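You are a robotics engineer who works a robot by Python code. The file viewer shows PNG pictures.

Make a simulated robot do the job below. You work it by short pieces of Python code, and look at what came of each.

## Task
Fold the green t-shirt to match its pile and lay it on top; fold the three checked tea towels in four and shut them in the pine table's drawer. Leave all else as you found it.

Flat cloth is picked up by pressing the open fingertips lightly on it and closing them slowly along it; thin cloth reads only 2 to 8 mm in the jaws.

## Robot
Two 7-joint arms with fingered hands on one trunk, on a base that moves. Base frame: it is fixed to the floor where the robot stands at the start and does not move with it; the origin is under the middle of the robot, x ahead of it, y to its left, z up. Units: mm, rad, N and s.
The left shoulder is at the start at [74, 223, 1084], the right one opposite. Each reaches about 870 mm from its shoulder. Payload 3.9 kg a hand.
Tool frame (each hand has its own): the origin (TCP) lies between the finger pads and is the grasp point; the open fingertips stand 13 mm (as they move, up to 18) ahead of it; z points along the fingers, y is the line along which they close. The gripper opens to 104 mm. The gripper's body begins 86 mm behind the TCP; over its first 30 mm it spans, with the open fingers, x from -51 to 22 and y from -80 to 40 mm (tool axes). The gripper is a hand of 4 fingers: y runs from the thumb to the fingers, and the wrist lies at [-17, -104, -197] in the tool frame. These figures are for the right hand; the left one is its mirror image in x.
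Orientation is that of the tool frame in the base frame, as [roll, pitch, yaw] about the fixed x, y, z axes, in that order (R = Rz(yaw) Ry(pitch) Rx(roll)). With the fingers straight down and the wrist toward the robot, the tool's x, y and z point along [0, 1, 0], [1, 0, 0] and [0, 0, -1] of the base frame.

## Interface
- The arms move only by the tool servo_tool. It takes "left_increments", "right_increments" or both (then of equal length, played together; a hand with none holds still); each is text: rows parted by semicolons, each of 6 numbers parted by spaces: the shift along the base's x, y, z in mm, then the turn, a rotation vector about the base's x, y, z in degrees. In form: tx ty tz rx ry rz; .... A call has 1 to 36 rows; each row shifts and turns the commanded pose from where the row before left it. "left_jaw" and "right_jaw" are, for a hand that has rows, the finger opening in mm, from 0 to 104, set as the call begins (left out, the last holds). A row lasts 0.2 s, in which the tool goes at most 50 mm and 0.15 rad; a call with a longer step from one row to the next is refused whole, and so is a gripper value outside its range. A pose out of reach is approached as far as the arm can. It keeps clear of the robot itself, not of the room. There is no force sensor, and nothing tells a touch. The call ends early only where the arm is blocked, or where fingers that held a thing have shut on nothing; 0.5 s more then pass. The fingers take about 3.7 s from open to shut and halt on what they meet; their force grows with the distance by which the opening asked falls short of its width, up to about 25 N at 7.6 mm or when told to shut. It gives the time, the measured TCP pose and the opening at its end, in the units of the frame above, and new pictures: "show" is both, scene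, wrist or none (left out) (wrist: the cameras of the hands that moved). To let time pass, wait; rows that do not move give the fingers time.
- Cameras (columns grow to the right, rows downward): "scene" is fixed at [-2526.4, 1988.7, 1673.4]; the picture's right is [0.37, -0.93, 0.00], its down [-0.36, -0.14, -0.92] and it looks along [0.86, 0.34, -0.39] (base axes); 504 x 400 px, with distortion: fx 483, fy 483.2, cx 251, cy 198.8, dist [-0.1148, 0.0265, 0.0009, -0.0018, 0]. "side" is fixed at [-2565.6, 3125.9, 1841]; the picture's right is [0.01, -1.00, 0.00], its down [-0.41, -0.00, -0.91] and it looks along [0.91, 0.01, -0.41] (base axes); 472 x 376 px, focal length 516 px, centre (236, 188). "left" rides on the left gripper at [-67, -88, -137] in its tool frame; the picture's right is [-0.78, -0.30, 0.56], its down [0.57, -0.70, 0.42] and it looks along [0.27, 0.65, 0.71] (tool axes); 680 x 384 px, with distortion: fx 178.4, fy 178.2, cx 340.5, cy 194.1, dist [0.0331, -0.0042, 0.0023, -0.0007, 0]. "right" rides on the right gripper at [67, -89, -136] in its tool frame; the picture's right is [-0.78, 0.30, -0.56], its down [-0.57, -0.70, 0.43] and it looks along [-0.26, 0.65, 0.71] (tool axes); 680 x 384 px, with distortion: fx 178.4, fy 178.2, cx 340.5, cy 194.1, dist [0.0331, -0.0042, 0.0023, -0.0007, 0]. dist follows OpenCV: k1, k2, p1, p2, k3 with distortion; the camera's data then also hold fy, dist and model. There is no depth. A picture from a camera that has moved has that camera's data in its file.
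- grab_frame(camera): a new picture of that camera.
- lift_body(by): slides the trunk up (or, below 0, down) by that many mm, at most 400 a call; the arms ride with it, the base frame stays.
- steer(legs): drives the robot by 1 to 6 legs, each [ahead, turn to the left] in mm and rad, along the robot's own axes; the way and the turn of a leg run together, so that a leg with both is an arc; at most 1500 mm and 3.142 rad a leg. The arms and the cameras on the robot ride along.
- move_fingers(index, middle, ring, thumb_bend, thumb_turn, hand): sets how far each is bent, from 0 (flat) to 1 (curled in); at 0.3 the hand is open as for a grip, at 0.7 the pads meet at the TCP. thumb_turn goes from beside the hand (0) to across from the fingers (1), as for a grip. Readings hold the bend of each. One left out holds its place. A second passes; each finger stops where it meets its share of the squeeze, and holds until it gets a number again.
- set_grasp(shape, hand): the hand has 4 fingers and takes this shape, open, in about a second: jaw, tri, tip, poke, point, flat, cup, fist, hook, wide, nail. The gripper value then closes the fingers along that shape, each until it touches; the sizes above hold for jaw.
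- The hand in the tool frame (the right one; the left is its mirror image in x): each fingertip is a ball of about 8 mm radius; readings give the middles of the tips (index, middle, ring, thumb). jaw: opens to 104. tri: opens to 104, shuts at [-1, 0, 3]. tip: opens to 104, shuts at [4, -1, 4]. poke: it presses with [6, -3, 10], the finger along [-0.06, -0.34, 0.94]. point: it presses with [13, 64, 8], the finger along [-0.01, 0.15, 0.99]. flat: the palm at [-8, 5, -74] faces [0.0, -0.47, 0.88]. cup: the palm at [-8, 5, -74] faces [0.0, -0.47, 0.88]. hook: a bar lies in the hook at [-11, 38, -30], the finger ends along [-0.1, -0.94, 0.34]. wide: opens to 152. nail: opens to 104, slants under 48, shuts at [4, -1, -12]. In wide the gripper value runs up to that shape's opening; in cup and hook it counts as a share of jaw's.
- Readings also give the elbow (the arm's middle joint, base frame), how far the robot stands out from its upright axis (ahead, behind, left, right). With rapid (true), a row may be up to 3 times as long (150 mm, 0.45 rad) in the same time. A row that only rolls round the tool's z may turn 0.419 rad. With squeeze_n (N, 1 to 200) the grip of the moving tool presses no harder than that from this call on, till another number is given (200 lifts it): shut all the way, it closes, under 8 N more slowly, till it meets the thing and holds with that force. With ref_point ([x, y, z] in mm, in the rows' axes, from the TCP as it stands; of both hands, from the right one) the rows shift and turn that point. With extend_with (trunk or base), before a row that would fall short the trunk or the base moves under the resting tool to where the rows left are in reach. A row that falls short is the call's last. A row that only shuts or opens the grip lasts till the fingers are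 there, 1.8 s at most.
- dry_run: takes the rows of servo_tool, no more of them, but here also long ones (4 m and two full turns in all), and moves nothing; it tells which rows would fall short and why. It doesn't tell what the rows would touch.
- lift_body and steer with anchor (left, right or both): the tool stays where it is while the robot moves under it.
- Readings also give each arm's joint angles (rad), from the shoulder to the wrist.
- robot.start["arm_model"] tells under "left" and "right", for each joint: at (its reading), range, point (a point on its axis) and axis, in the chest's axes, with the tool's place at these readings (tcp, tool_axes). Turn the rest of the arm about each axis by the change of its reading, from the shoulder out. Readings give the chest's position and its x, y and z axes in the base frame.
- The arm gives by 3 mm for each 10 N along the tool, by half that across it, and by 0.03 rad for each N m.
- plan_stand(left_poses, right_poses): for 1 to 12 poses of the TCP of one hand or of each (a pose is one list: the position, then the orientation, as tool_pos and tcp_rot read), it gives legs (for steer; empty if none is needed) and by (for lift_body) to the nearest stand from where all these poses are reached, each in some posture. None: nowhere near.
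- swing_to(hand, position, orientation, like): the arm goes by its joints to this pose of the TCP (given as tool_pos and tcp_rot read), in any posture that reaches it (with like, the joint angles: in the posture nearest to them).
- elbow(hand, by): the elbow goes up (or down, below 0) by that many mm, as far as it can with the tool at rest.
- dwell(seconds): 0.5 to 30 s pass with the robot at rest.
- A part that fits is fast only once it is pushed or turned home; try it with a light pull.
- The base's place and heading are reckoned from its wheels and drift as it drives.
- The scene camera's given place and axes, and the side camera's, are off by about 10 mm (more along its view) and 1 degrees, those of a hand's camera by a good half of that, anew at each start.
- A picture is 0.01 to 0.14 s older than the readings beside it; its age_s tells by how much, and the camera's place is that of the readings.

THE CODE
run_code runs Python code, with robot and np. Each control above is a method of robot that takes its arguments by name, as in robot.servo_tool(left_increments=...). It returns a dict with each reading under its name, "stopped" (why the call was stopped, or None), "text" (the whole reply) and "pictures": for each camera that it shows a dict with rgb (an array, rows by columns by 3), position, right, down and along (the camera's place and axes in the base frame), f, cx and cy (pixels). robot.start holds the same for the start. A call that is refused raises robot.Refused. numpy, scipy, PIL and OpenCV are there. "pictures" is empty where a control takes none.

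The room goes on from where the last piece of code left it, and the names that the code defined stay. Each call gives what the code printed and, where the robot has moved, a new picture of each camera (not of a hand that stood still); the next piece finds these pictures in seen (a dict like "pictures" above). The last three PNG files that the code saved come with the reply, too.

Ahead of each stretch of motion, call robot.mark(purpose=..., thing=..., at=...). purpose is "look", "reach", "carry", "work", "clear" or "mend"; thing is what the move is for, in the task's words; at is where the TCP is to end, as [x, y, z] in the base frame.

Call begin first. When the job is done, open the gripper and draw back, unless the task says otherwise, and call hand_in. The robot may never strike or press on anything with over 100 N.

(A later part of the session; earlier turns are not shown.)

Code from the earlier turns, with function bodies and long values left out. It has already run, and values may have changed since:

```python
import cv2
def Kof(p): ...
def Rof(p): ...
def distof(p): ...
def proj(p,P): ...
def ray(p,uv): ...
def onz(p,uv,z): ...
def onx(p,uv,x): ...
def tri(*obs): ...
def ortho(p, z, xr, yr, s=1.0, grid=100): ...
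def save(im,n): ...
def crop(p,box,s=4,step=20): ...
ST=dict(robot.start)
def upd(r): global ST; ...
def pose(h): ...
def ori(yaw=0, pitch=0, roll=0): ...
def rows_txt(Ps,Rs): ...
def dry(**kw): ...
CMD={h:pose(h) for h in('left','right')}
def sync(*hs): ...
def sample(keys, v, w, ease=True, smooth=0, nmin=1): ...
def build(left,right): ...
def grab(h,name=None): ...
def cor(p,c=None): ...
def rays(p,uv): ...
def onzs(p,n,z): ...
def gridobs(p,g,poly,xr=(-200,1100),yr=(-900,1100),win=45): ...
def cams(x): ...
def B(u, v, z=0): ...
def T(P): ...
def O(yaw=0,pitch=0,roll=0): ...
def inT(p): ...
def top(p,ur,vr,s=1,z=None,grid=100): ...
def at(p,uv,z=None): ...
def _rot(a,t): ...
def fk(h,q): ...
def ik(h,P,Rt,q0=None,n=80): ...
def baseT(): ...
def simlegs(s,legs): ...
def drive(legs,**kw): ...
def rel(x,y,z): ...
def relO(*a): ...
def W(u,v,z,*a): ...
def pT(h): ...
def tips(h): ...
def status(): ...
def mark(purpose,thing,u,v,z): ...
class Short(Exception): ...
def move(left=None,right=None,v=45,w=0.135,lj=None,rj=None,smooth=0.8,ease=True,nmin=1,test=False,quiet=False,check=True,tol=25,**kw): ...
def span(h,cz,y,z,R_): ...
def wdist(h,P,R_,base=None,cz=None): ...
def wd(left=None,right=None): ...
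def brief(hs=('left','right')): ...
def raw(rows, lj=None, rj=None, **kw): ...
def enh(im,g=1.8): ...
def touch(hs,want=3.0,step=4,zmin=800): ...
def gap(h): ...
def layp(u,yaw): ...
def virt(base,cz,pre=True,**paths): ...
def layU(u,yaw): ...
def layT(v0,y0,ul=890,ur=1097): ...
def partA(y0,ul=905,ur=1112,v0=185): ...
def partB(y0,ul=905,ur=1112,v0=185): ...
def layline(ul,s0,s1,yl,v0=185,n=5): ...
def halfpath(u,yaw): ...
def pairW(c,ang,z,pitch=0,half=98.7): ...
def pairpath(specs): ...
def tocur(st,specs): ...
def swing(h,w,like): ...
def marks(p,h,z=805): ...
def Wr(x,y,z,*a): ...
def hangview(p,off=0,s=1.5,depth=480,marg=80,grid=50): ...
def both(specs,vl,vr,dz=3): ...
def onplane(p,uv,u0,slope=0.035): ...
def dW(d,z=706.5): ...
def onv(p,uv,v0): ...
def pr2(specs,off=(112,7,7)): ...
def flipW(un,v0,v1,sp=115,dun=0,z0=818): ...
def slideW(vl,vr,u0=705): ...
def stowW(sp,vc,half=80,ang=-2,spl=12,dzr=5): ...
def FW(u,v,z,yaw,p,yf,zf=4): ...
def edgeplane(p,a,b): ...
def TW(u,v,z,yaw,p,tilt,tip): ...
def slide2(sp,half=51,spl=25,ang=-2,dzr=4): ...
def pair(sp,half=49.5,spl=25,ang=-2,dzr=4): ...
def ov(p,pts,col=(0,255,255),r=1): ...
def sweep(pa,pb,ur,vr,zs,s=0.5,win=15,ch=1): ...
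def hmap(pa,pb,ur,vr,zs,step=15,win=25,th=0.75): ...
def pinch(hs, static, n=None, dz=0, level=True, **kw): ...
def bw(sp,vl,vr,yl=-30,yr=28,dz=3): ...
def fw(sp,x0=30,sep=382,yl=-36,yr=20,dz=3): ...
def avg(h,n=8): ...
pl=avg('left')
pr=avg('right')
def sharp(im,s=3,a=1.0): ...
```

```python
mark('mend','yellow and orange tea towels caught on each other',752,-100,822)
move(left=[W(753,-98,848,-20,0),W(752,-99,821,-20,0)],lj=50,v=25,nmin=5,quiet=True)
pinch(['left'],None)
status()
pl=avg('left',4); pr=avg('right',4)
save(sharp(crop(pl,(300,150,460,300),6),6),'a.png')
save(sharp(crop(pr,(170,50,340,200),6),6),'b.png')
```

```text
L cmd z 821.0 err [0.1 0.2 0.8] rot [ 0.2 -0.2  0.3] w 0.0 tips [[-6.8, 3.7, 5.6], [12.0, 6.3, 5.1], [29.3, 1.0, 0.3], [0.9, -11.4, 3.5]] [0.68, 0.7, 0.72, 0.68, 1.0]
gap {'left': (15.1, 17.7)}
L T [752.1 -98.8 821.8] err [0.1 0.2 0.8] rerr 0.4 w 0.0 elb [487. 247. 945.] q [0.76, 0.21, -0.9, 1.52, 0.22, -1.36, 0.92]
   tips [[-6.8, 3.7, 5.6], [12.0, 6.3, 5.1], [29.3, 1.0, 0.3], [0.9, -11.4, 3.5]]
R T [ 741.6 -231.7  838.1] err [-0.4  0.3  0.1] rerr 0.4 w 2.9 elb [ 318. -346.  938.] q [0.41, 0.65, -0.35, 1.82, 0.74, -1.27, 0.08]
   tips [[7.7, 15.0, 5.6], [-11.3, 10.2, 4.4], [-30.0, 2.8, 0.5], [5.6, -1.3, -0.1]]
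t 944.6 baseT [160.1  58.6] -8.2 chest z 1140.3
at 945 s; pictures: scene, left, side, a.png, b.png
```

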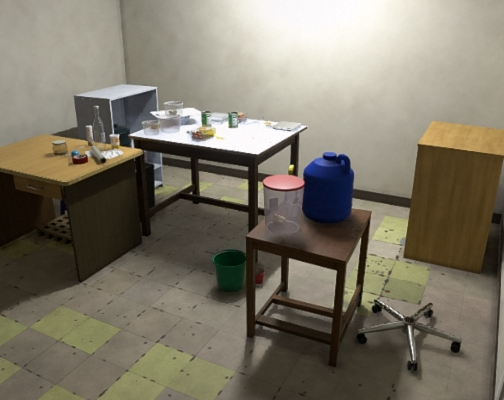

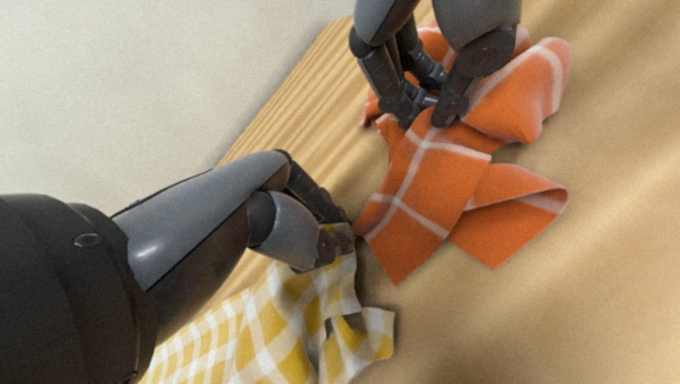

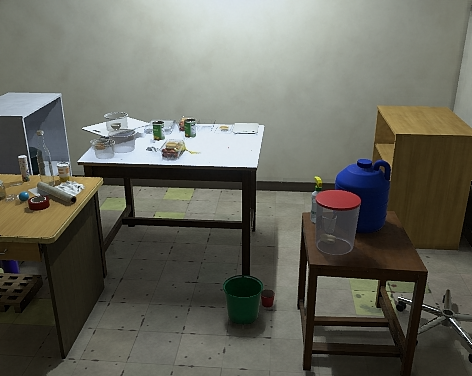

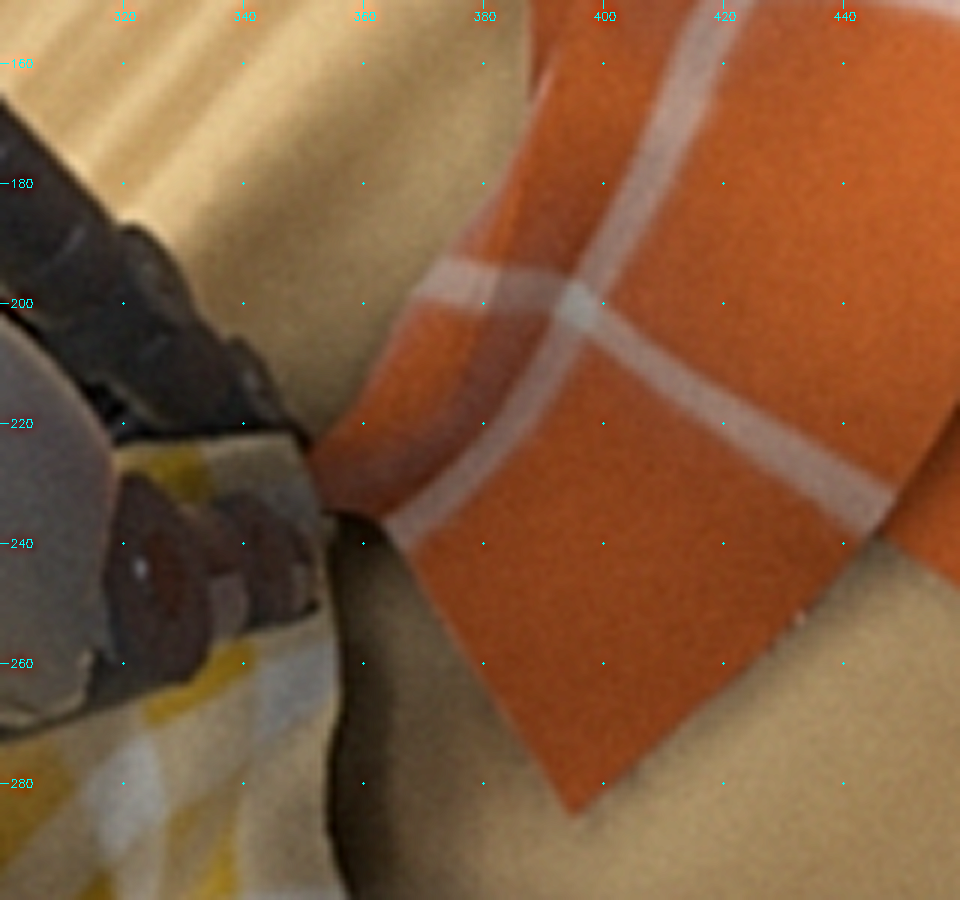

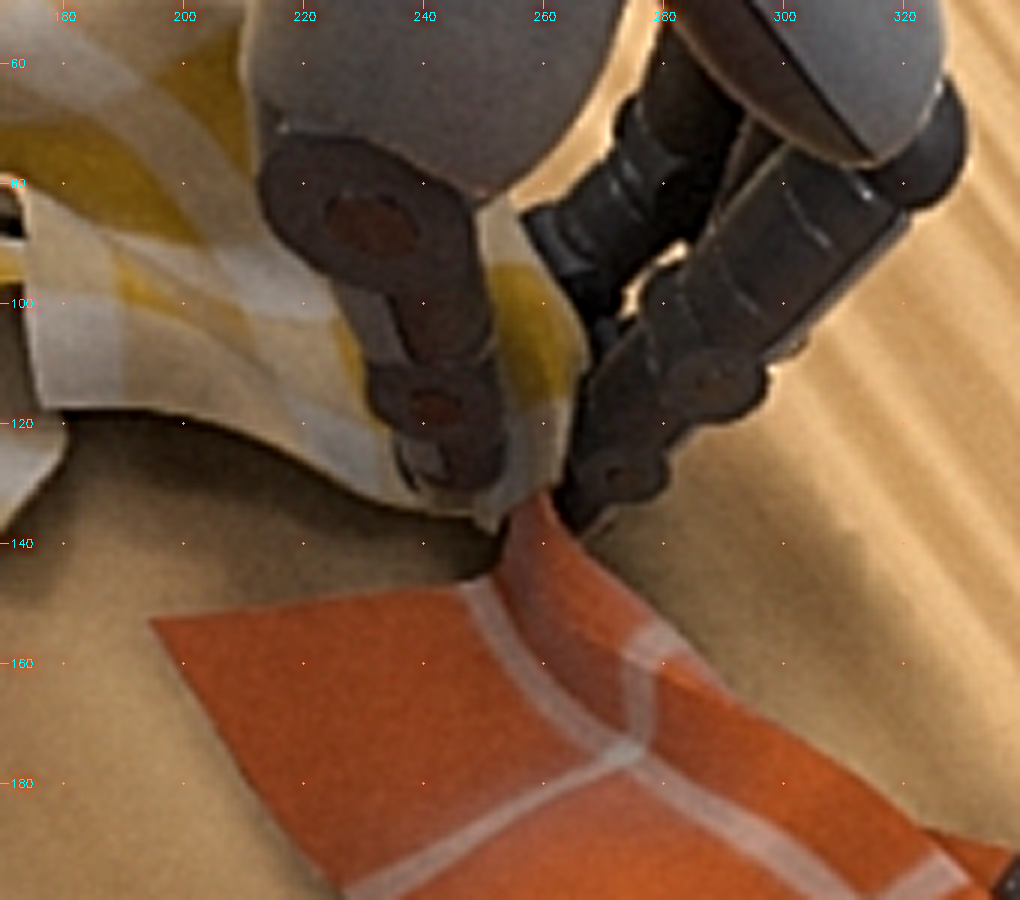

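```python
def errs(): return {h:np.round(T(pose(h)[0]-CMD[h][0]),1) for h in ('left','right')}
mark('mend','orange tea towel',742,-255,845)
for i in range(8):
    raw({'right':[(0,-5,1)]})
    e=errs(); print(i,e,gap('left'),gap('right'))
    if abs(e['right'][1])>2.6: break
pl=avg('left',3); pr=avg('right',3)
save(sharp(crop(pl,(300,120,480,300),5),5),'a.png')
save(sharp(crop(pr,(150,30,360,220),5),5),'b.png')
```

```text
0 {'left': array([-0.2, -0.5,  1. ]), 'right': array([-0.5,  1. , -0.1])} (16.7, 17.7) (16.3, 11.5)
1 {'left': array([-0.4, -1.8,  0.9]), 'right': array([-0.6,  2.3, -0.4])} (16.7, 17.7) (16.3, 11.5)
2 {'left': array([-0.8, -3.2,  1.5]), 'right': array([-0. ,  4.3, -0.8])} (16.7, 16.0) (16.3, 11.5)
at 946 s; pictures: scene, right, left, side, a.png, b.png
```

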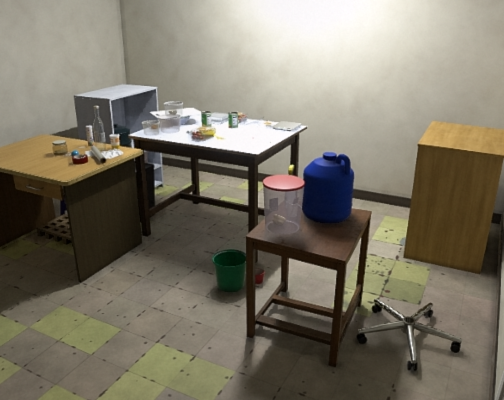

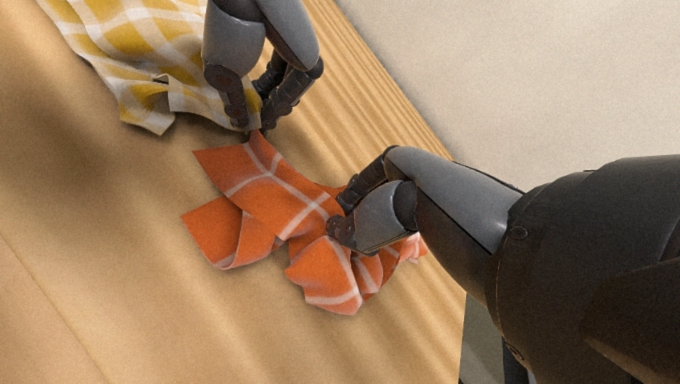

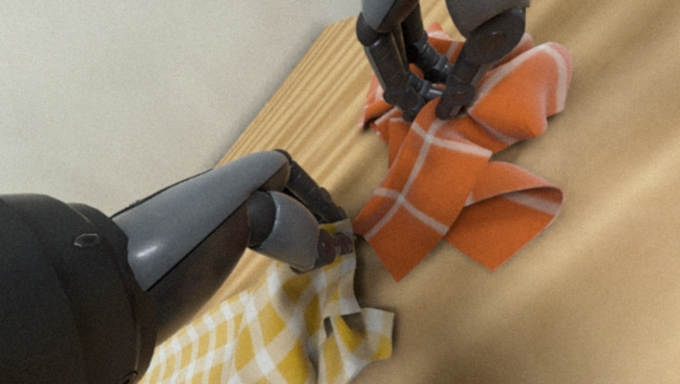

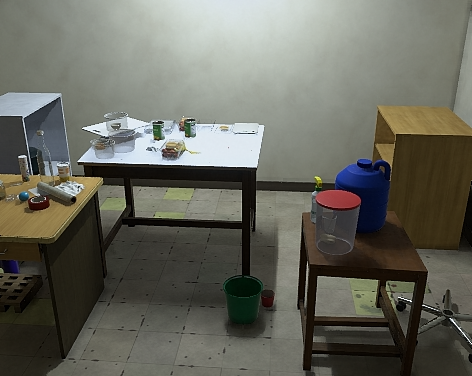

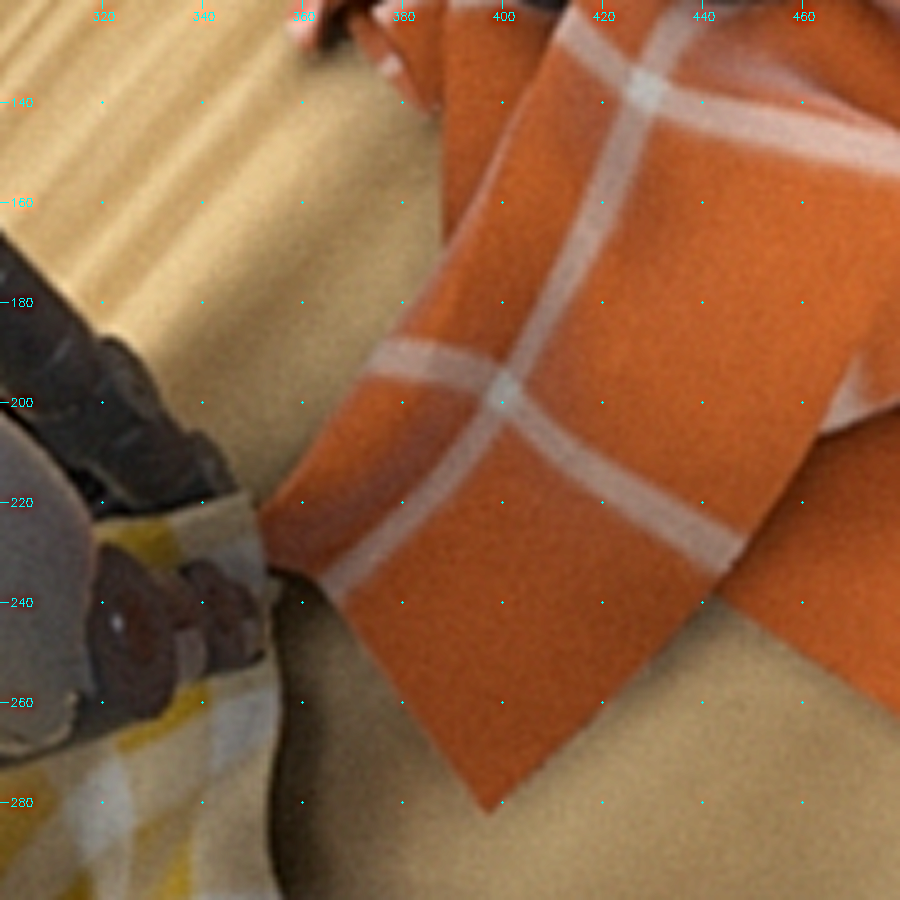

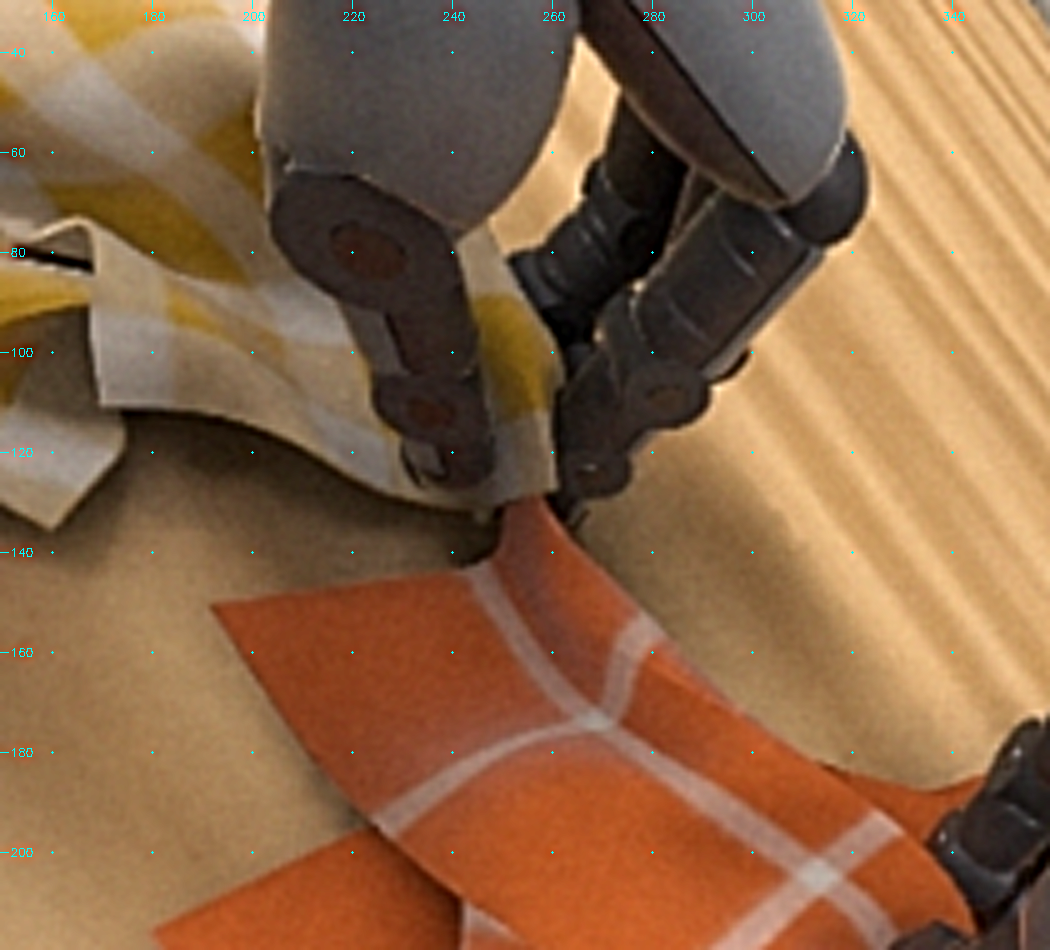

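```python
c=np.array([752,-101,821.]); P0=T(CMD['right'][0]); r0=np.linalg.norm(P0-c)-2; print(P0,r0)
def sph(az,el):
    a,e=np.radians(az),np.radians(el); return c+r0*np.array([np.sin(a)*np.cos(e),-np.cos(a)*np.cos(e),np.sin(e)])
mark('mend','orange tea towel',*sph(-5,10))
for seg in ([(10,8,28),(25,8,35),(40,10,42),(42,25,42),(30,38,35)],[(10,42,25),(-12,40,18),(-32,30,10),(-40,14,8),(-25,9,14),(-5,9,20)]):
    move(right=[W(*sph(a,e),y,0) for a,e,y in seg],v=28,quiet=True)
    print(errs(),gap('left'),gap('right'))
pl=avg('left',3); pr=avg('right',3)
save(sharp(crop(pl,(300,120,480,300),5),5),'a.png')
save(sharp(crop(pr,(150,30,360,220),5),5),'b.png')
```

```text
[ 742. -247.  841.] 145.70240350109412
{'left': array([ 1.7, -1.7,  3.9]), 'right': array([-1.1,  2.1, -4.2])} (17.7, 17.5) (17.0, 12.2)
{'left': array([-0.9, -2.2,  1.5]), 'right': array([-0.8,  2.5,  0.1])} (16.8, 17.5) (16.6, 10.3)
at 951 s; pictures: scene, right, side, a.png, b.png
```

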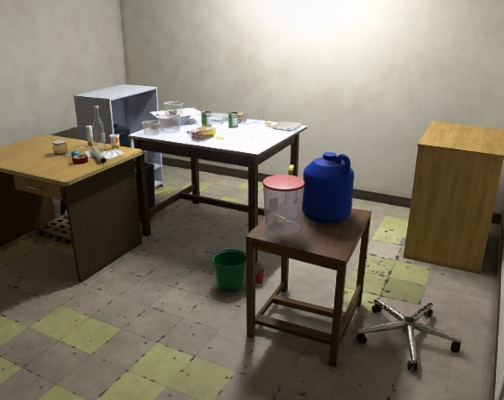

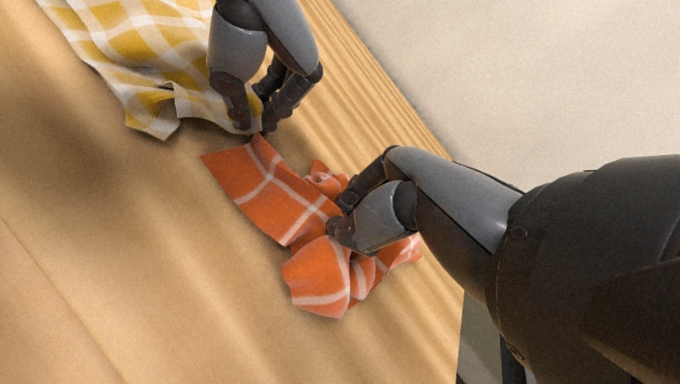

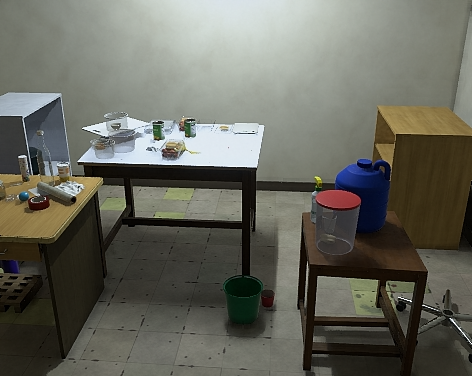

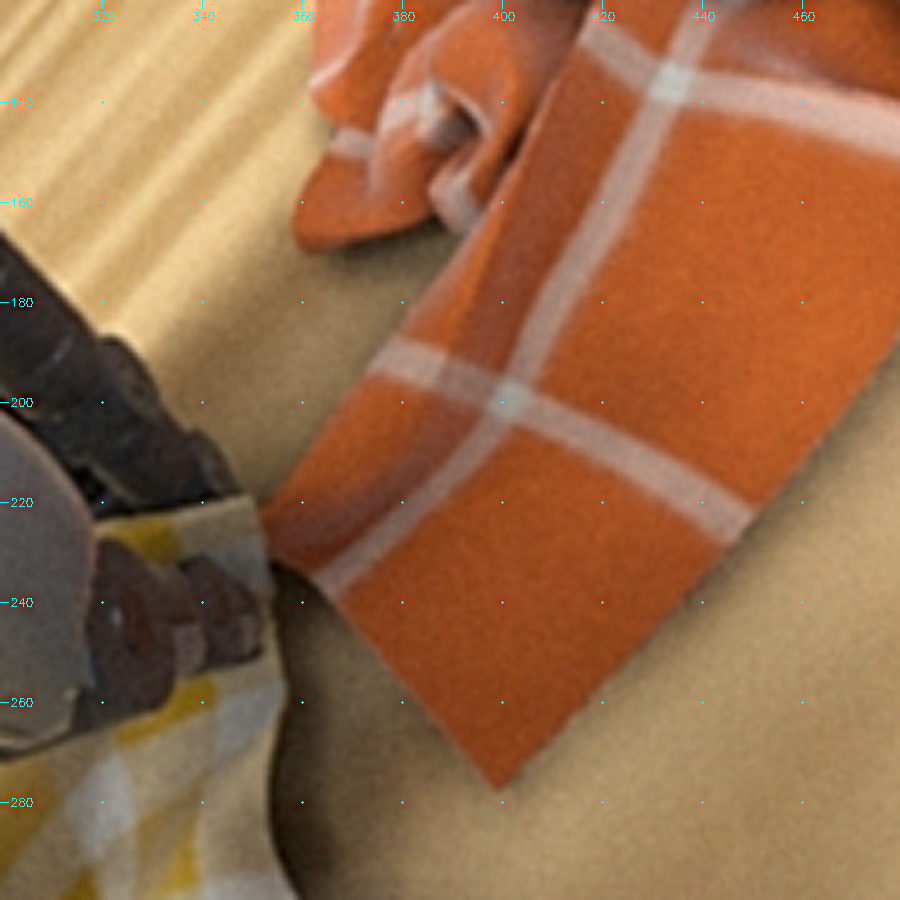

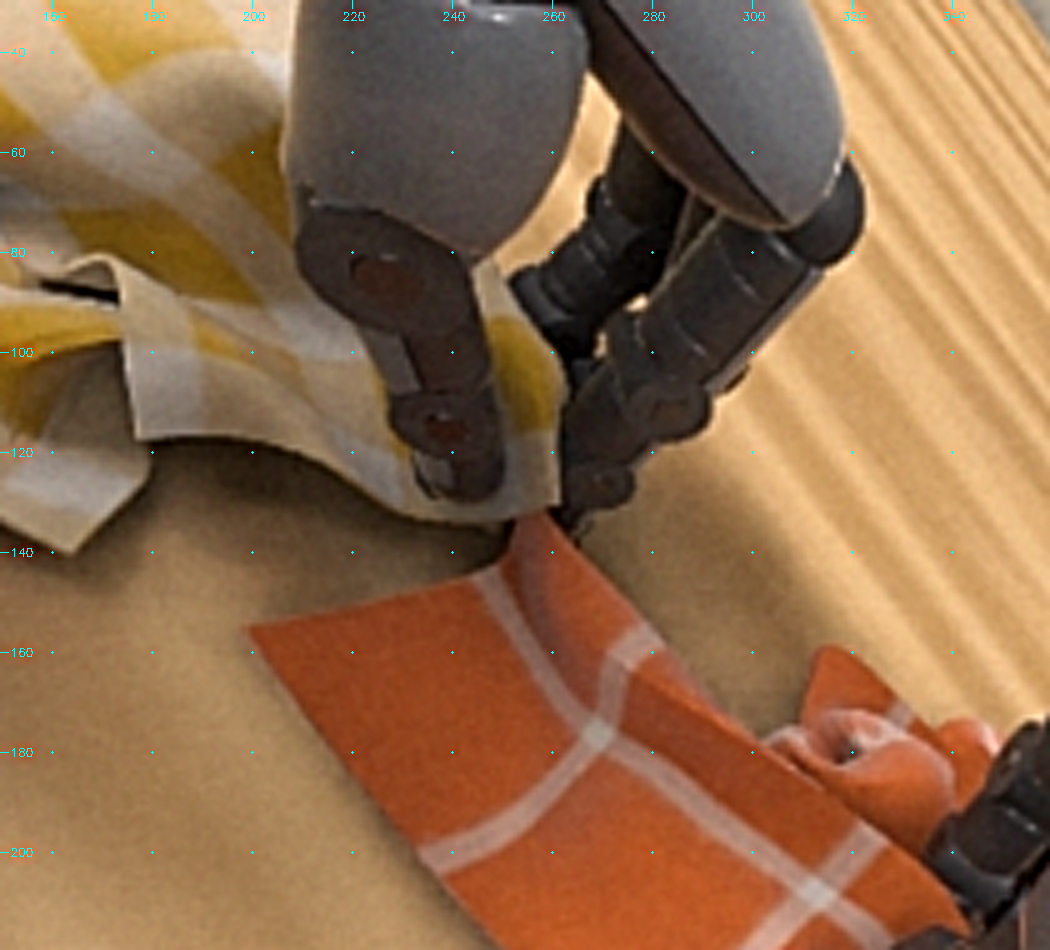

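```python
pl=avg('left',8); pr=avg('right',8)
save(sharp(crop(pl,(340,40,460,190),8),7),'a.png')
save(sharp(crop(pr,(270,130,440,330),6),6),'b.png')
print(tri((inT(pl),(390,142)),(inT(pr),(320,179))), tri((inT(pl),(360,168)),(inT(pr),(315,159))))
```

```text
(array([ 756.8, -192.5,  842.6]), array([0.6, 0.6])) (array([ 788. , -165.2,  822. ]), array([2.5, 2.5]))
at 951 s; pictures: a.png, b.png
```

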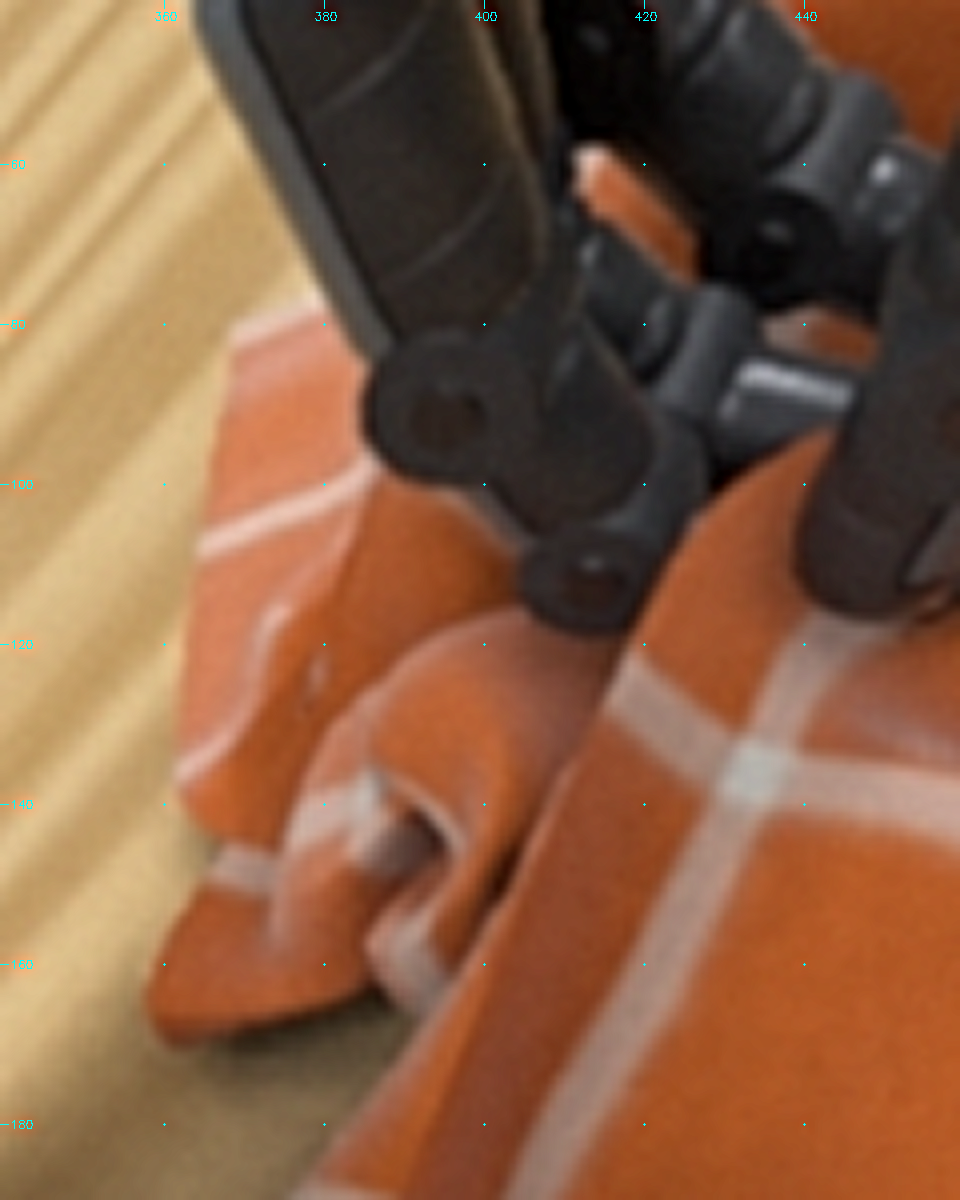

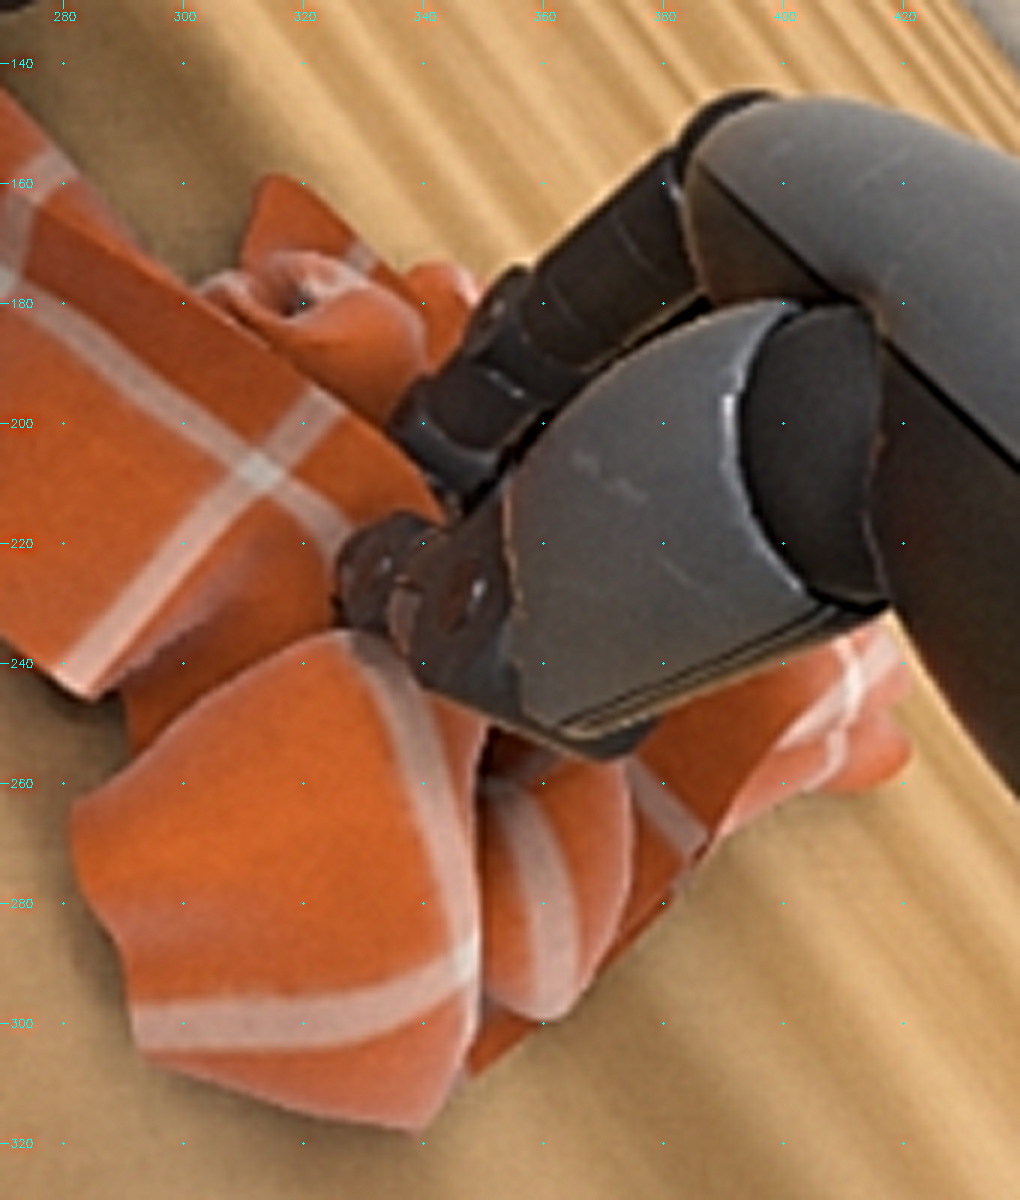

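```python
mark('mend','yellow tea towel',804,-104,820)
Pr=T(CMD['right'][0]); Pl=T(CMD['left'][0]); print(Pl,Pr)
move(left=[W(778,-103,821,-16,0),W(806,-106,820,-12,0)],right=[W(766,-238,841,20,0),W(792,-238,838,20,0)],v=16,quiet=True)
print(errs())
pl=avg('left',3); pr=avg('right',3)
save(top(pl,(620,950),(-350,350),1.5,z=808,grid=50),'a.png')
save(top(pr,(620,950),(-350,350),1.5,z=808,grid=50),'b.png')
```

```text
[752. -99. 821.] [ 739.5 -244.4  843.8]
{'left': array([-0.4,  0.6,  1. ]), 'right': array([-0.6,  0.3,  0.6])}
at 953 s; pictures: scene, right, left, side, a.png, b.png
```

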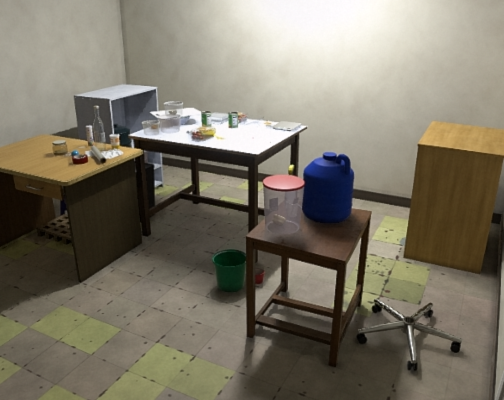

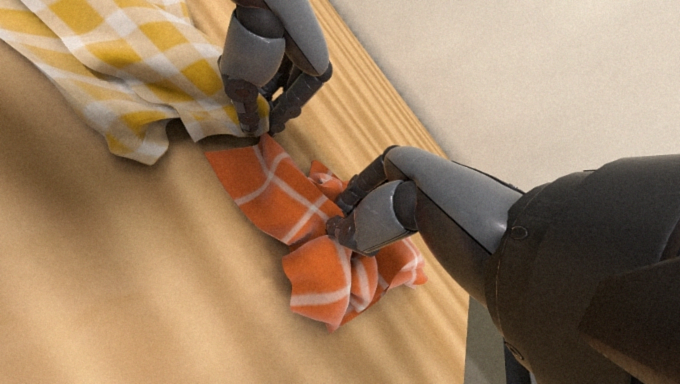

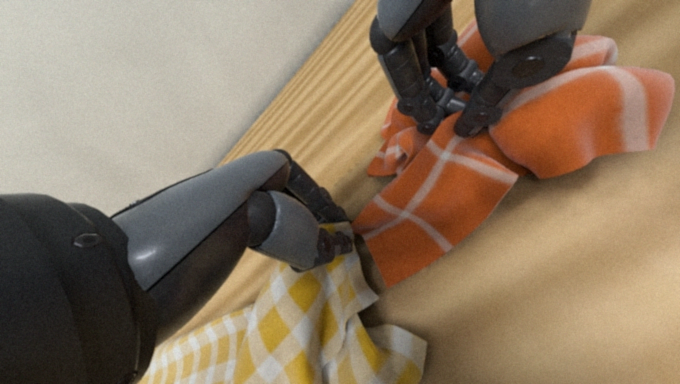

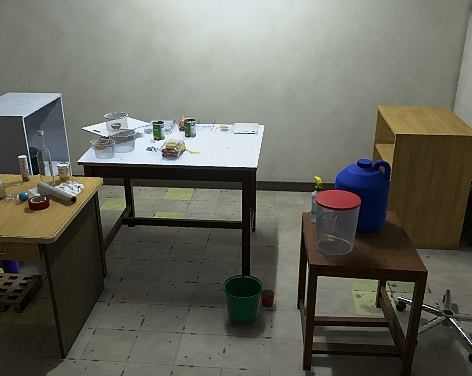

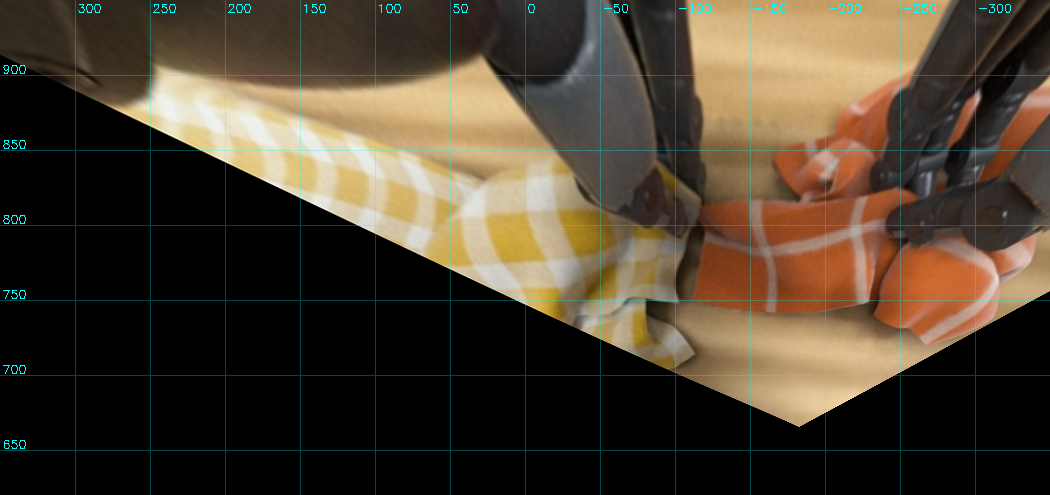

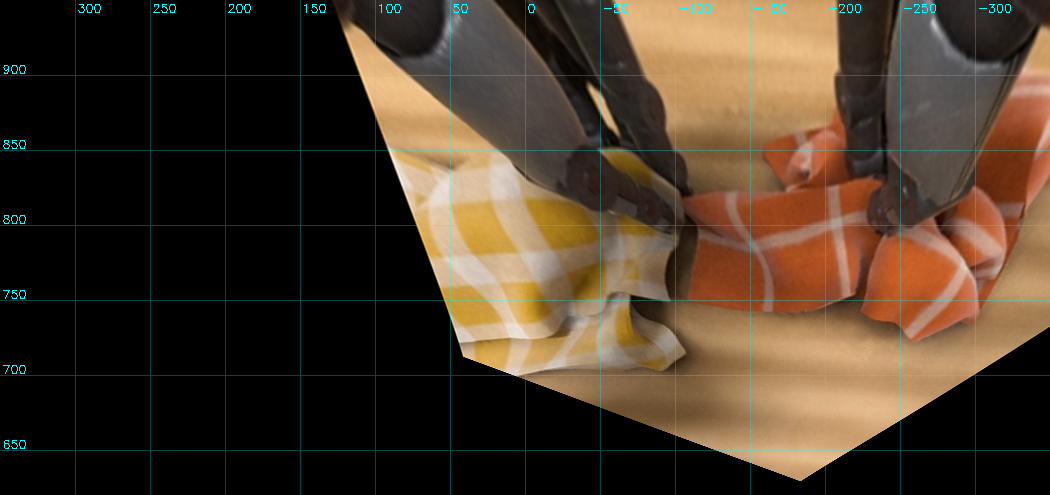

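```python
mark('clear','yellow and orange tea towels',770,60,980)
raw({'left':[(0,0,0)]*4+[(0,0,3),(0,0,6),(0,0,10),(0,0,14)],'right':[(0,0,0)]*4+[(0,0,3),(0,0,6),(0,0,10),(0,0,14)]},lj=44,rj=50)
move(left=[W(795,-85,900,-15,0),W(790,20,965,-15,0),W(790,150,985,-10,0)],right=[W(790,-250,920,18,0),W(790,-290,980,10,0),W(800,-300,990,5,0)],v=42)
pl=avg('left',4); pr=avg('right',4)
save(top(pl,(600,1000),(-470,480),1.4,z=808,grid=50),'a.png')
save(top(pr,(600,1000),(-470,480),1.4,z=808,grid=50),'b.png')
```

```text
L T [788.9 150.5 985.5] err [-1.1  0.5  0.5] rerr 0.3 w 43.5 elb [ 486.  407. 1001.] q [0.68, 0.76, -0.44, 2.01, 0.65, -1.64, 0.78]
   tips [[-9.3, 30.1, 3.6], [11.2, 30.1, 4.0], [31.8, 29.6, 1.5], [-0.4, -32.4, 2.8]]
R T [ 800.6 -299.9  989.9] err [ 0.6  0.1 -0.1] rerr 0.2 w 49.9 elb [ 390. -362. 1018.] q [0.76, 0.75, -0.28, 1.63, 0.82, -1.48, 0.26]
   tips [[10.3, 33.3, 4.2], [-11.3, 32.8, 4.2], [-32.2, 33.1, 0.1], [-0.4, -34.2, 2.4]]
t 958.2 baseT [160.1  58.6] -8.2 chest z 1140.9
at 958 s; pictures: scene, right, left, side, a.png, b.png
```

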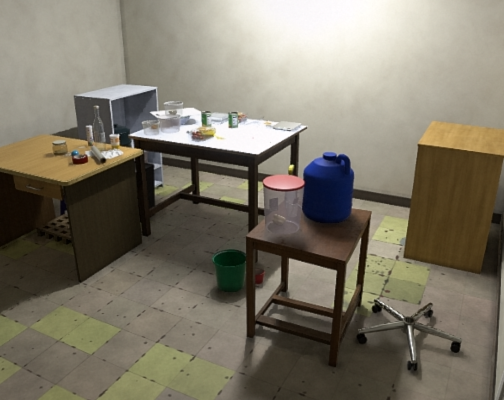

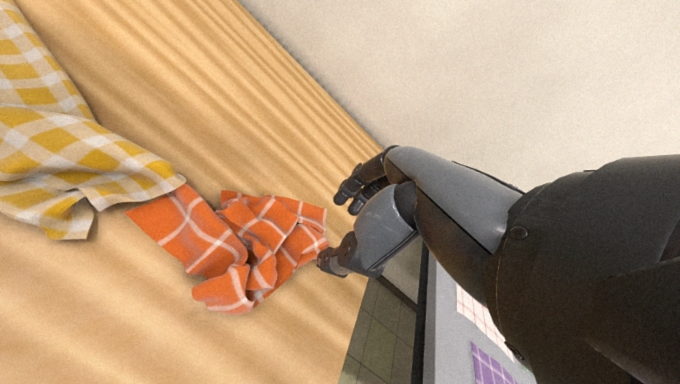

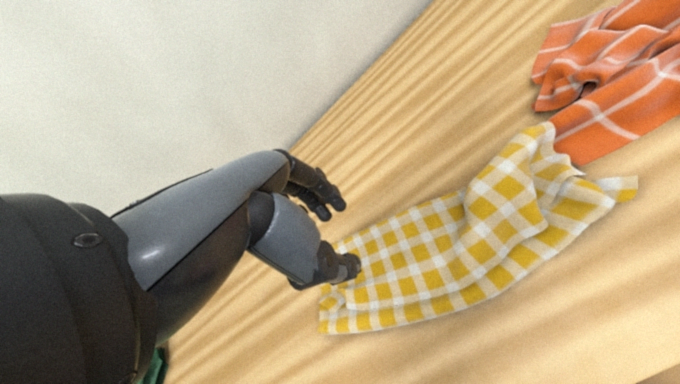

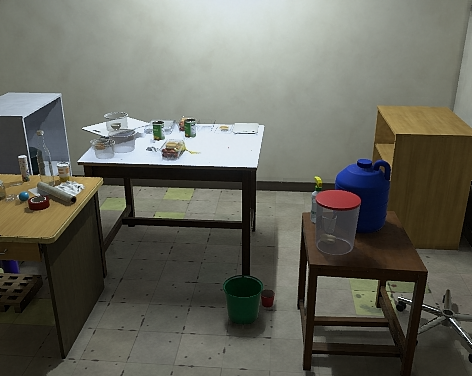

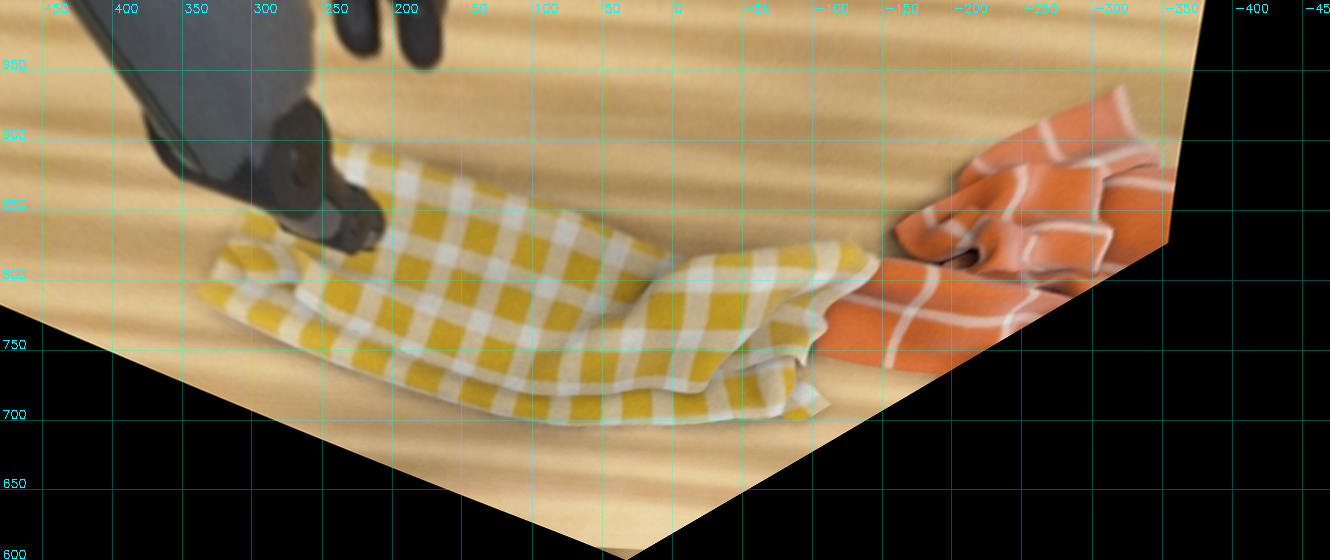

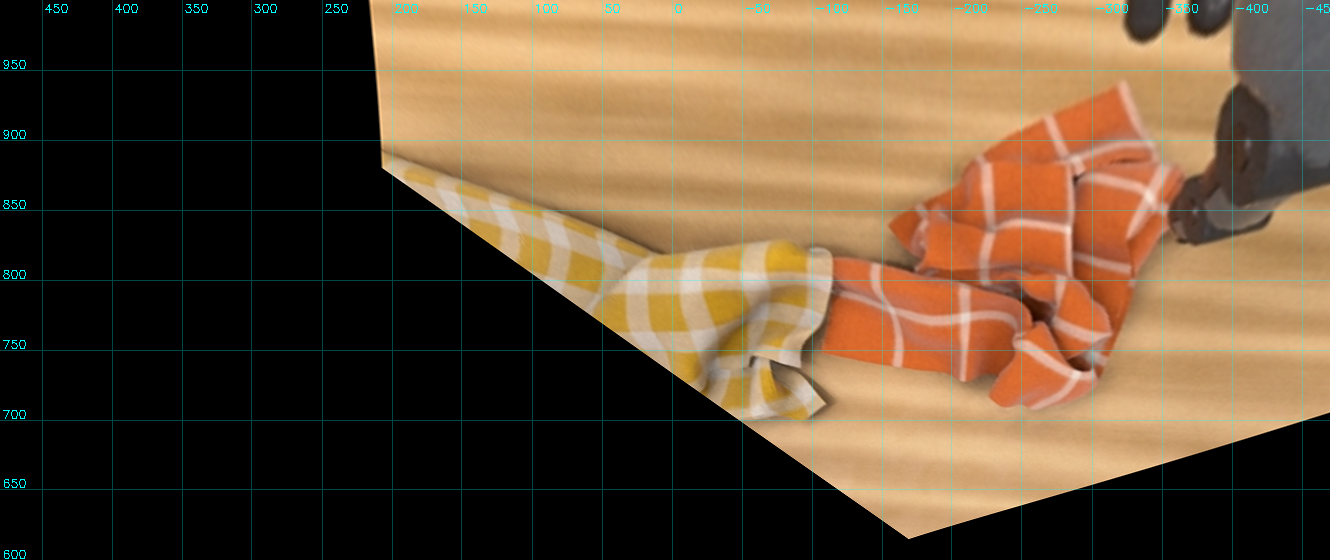

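```python
pl=avg('left',8); pr=avg('right',8)
save(sharp(crop(pr,(110,170,345,330),5),5),'a.png')
save(sharp(crop(pl,(500,0,680,210),5),5),'b.png')
save(sharp(crop(pl,(305,190,480,345),6),6),'c.png')
```

```text
at 958 s; pictures: a.png, b.png, c.png
```

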